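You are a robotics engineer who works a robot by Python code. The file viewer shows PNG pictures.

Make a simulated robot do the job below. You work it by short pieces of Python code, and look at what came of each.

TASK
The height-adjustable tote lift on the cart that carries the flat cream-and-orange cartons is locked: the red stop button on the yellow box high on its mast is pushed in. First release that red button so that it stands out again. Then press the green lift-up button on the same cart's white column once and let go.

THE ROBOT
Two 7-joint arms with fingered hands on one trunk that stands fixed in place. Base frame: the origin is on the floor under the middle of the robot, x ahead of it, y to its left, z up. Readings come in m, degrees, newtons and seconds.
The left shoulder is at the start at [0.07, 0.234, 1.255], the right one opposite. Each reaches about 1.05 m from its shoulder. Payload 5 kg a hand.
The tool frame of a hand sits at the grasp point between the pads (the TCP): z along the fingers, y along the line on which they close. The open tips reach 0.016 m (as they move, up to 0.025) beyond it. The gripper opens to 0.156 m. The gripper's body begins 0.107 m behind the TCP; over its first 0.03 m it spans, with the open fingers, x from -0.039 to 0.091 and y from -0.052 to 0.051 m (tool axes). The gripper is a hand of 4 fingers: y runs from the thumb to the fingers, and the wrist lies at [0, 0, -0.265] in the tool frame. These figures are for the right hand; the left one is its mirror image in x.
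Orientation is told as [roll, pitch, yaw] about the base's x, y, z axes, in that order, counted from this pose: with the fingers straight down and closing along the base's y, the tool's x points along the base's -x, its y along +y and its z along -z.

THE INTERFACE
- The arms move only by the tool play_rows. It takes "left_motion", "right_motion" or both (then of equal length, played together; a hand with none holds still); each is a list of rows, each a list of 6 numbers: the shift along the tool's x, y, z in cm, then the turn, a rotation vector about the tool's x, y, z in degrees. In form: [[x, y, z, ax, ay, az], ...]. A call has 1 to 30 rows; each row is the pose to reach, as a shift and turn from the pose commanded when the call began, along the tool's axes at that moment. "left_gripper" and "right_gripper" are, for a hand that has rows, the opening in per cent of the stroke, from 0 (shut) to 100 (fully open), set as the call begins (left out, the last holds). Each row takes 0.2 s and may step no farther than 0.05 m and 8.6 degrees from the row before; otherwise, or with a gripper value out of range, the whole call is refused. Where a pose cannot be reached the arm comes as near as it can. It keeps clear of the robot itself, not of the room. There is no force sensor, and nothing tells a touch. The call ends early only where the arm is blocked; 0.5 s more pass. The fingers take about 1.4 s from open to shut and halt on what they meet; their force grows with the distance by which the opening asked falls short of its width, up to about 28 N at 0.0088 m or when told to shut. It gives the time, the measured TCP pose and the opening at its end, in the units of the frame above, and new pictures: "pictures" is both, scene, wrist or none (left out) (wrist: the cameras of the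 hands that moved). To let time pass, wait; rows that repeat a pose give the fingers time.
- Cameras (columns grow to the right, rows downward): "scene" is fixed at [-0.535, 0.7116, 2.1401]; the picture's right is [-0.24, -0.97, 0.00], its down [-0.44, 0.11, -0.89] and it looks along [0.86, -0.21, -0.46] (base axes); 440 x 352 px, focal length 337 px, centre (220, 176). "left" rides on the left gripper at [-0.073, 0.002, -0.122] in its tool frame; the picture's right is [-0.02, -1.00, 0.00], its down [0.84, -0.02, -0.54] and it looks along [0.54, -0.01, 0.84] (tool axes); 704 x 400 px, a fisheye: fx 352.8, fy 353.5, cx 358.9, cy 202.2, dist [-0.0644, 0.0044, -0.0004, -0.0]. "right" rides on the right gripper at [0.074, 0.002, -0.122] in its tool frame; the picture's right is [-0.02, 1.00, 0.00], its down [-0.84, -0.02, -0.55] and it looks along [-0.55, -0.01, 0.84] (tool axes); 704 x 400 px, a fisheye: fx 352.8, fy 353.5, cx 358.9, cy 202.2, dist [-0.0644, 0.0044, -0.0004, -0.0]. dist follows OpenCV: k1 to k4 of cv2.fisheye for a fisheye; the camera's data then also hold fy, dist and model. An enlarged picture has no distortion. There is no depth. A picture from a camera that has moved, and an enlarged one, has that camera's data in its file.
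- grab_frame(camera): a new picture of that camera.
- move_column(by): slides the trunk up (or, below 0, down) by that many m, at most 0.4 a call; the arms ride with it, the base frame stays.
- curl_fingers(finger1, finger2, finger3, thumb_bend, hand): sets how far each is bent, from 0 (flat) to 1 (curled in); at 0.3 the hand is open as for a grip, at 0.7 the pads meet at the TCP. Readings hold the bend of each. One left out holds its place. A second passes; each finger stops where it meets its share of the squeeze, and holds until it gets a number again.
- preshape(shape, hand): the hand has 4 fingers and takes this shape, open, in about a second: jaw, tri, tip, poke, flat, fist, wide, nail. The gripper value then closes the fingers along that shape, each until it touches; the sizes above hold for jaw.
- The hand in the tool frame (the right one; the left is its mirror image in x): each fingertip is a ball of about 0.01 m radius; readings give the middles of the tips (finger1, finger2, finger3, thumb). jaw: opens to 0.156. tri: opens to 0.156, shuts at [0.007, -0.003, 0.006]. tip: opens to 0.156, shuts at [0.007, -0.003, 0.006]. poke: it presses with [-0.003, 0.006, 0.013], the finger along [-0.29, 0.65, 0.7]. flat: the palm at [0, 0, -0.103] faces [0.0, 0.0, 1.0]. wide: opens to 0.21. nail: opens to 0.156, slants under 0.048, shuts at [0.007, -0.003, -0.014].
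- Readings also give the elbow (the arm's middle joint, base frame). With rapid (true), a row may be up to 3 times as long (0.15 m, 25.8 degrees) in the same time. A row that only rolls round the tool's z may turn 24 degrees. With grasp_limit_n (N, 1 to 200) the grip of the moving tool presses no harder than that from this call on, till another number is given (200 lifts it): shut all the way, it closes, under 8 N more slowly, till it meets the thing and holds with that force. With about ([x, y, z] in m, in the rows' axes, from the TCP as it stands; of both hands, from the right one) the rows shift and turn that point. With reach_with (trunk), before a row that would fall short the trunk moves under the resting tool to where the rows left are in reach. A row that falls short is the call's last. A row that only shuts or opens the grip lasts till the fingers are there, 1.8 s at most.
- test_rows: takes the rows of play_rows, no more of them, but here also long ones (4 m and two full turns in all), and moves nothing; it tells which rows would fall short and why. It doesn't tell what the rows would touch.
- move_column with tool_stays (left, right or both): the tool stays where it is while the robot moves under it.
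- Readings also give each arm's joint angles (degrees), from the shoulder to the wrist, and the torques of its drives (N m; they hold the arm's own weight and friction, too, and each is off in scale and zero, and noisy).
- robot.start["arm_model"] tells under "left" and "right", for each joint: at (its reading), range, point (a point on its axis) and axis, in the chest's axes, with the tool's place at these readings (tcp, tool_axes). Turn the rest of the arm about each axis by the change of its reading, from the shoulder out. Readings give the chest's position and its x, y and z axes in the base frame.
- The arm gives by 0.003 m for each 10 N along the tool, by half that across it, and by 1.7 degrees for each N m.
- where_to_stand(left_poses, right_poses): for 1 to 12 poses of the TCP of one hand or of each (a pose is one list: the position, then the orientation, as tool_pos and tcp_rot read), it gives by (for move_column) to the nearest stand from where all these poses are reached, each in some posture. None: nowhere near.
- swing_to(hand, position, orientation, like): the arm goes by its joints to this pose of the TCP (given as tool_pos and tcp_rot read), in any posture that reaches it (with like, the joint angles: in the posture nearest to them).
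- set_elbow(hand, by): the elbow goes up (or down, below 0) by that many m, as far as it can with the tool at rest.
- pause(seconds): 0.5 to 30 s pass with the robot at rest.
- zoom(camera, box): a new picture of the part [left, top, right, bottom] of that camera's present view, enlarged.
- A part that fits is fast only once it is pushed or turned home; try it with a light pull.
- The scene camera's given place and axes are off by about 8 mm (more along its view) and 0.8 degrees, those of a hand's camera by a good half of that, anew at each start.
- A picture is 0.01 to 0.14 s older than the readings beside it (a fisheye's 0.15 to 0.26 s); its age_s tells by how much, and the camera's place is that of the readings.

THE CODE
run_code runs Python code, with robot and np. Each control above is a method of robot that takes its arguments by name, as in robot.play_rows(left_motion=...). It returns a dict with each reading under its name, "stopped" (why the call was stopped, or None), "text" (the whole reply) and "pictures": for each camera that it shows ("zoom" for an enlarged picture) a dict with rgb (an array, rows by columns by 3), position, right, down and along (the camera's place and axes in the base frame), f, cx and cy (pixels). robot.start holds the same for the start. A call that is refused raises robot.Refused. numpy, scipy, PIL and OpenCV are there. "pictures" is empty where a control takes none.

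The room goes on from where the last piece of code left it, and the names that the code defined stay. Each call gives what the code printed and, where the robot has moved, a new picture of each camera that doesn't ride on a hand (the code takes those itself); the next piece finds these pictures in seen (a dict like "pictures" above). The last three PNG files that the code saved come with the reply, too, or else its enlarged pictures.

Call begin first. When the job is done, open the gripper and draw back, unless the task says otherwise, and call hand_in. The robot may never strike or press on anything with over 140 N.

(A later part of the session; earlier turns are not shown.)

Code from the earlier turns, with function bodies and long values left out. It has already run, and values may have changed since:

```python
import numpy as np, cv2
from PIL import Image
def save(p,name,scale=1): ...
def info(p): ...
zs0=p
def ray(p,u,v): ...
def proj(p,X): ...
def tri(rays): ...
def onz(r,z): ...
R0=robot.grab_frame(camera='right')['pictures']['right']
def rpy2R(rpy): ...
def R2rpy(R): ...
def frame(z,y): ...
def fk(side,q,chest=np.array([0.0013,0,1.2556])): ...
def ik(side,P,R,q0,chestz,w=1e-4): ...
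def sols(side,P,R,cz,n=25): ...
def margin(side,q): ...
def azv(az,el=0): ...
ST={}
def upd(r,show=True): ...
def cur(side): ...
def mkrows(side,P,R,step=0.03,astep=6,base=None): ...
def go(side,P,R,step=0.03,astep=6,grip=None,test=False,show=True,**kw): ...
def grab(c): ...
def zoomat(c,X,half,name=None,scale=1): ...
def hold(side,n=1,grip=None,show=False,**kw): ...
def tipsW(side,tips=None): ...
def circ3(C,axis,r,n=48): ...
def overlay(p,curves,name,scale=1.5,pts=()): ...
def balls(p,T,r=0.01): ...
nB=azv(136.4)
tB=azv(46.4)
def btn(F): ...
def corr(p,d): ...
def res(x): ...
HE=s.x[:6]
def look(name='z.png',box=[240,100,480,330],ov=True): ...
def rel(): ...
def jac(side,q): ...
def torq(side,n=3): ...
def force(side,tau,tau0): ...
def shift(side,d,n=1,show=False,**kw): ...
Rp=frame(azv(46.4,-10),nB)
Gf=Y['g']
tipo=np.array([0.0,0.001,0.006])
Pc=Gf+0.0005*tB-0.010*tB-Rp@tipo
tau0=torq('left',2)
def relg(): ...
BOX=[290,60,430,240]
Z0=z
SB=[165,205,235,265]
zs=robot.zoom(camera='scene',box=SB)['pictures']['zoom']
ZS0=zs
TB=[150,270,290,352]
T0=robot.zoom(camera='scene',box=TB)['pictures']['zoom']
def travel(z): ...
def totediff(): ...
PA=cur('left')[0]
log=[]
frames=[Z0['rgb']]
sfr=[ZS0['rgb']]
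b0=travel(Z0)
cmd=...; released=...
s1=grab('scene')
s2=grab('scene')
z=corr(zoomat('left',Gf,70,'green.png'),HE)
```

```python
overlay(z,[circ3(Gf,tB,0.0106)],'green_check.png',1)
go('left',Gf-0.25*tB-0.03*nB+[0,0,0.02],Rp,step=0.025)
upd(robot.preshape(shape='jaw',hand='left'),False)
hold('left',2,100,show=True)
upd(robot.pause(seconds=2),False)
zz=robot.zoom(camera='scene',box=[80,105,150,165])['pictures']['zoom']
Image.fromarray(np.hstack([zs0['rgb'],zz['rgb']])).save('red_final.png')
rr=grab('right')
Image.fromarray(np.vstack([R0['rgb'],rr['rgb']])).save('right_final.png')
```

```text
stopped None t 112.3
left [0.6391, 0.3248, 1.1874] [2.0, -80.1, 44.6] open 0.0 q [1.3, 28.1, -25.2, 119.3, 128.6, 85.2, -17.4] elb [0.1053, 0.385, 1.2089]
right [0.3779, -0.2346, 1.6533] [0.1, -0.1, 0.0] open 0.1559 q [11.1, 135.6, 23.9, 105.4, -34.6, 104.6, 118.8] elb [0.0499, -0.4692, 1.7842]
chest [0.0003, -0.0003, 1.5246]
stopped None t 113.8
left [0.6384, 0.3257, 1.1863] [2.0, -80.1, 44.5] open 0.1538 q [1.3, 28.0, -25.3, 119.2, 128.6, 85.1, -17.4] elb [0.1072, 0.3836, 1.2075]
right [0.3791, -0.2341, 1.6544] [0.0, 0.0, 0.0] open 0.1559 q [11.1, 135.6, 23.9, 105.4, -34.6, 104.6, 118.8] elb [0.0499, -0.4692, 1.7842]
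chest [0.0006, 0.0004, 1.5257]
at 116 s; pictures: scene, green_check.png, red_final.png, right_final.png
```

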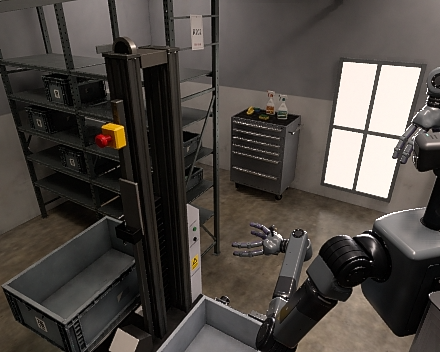

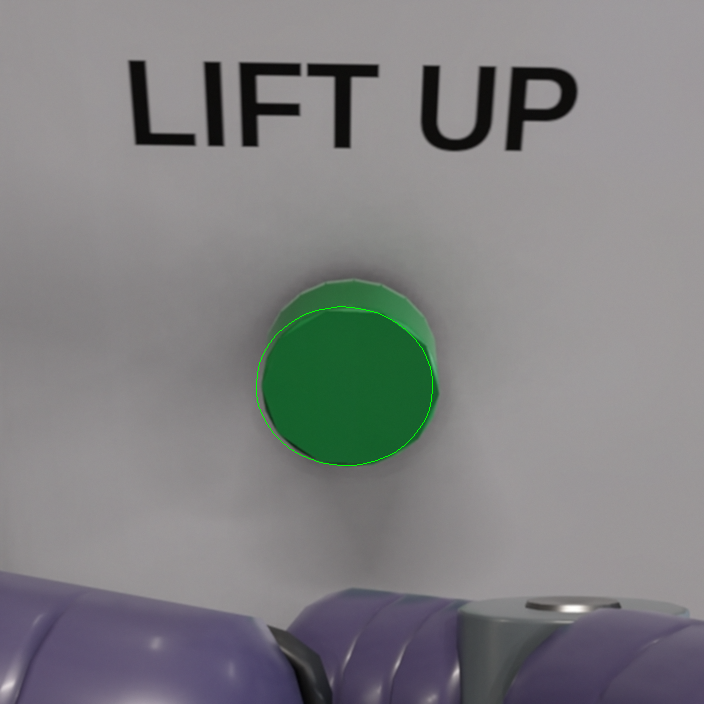

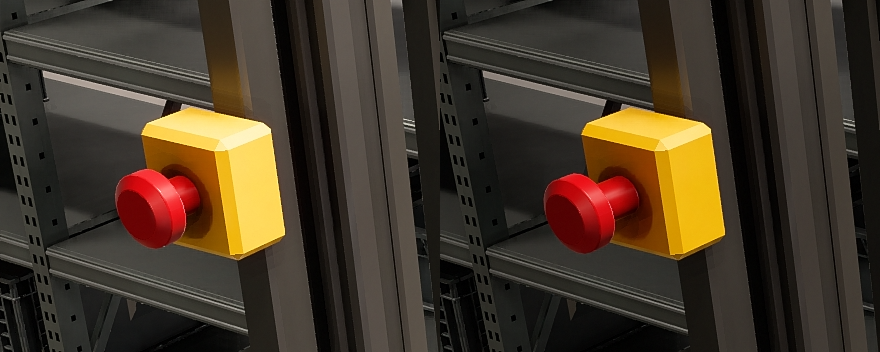

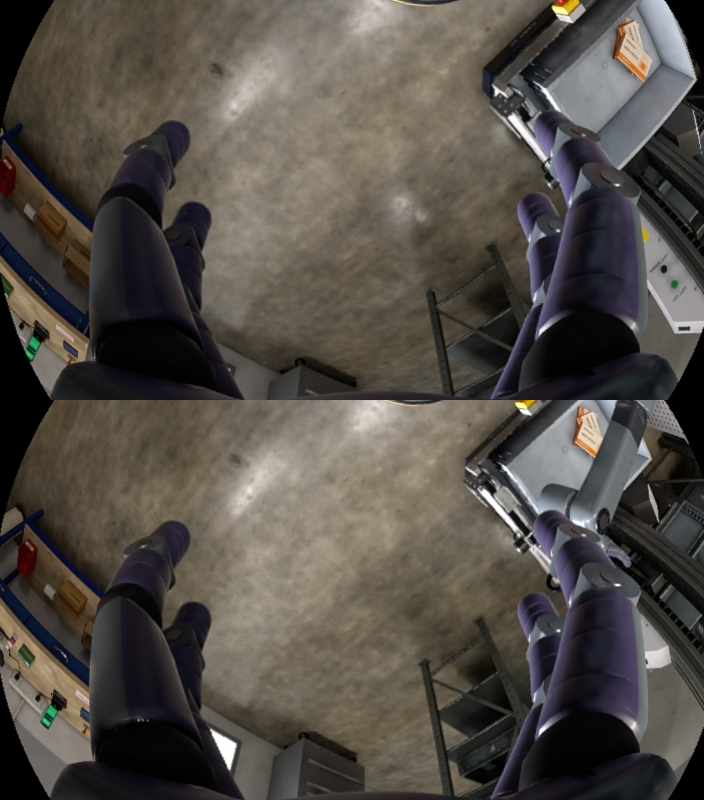

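Request:
hand_in()

```text
Handed in.
```

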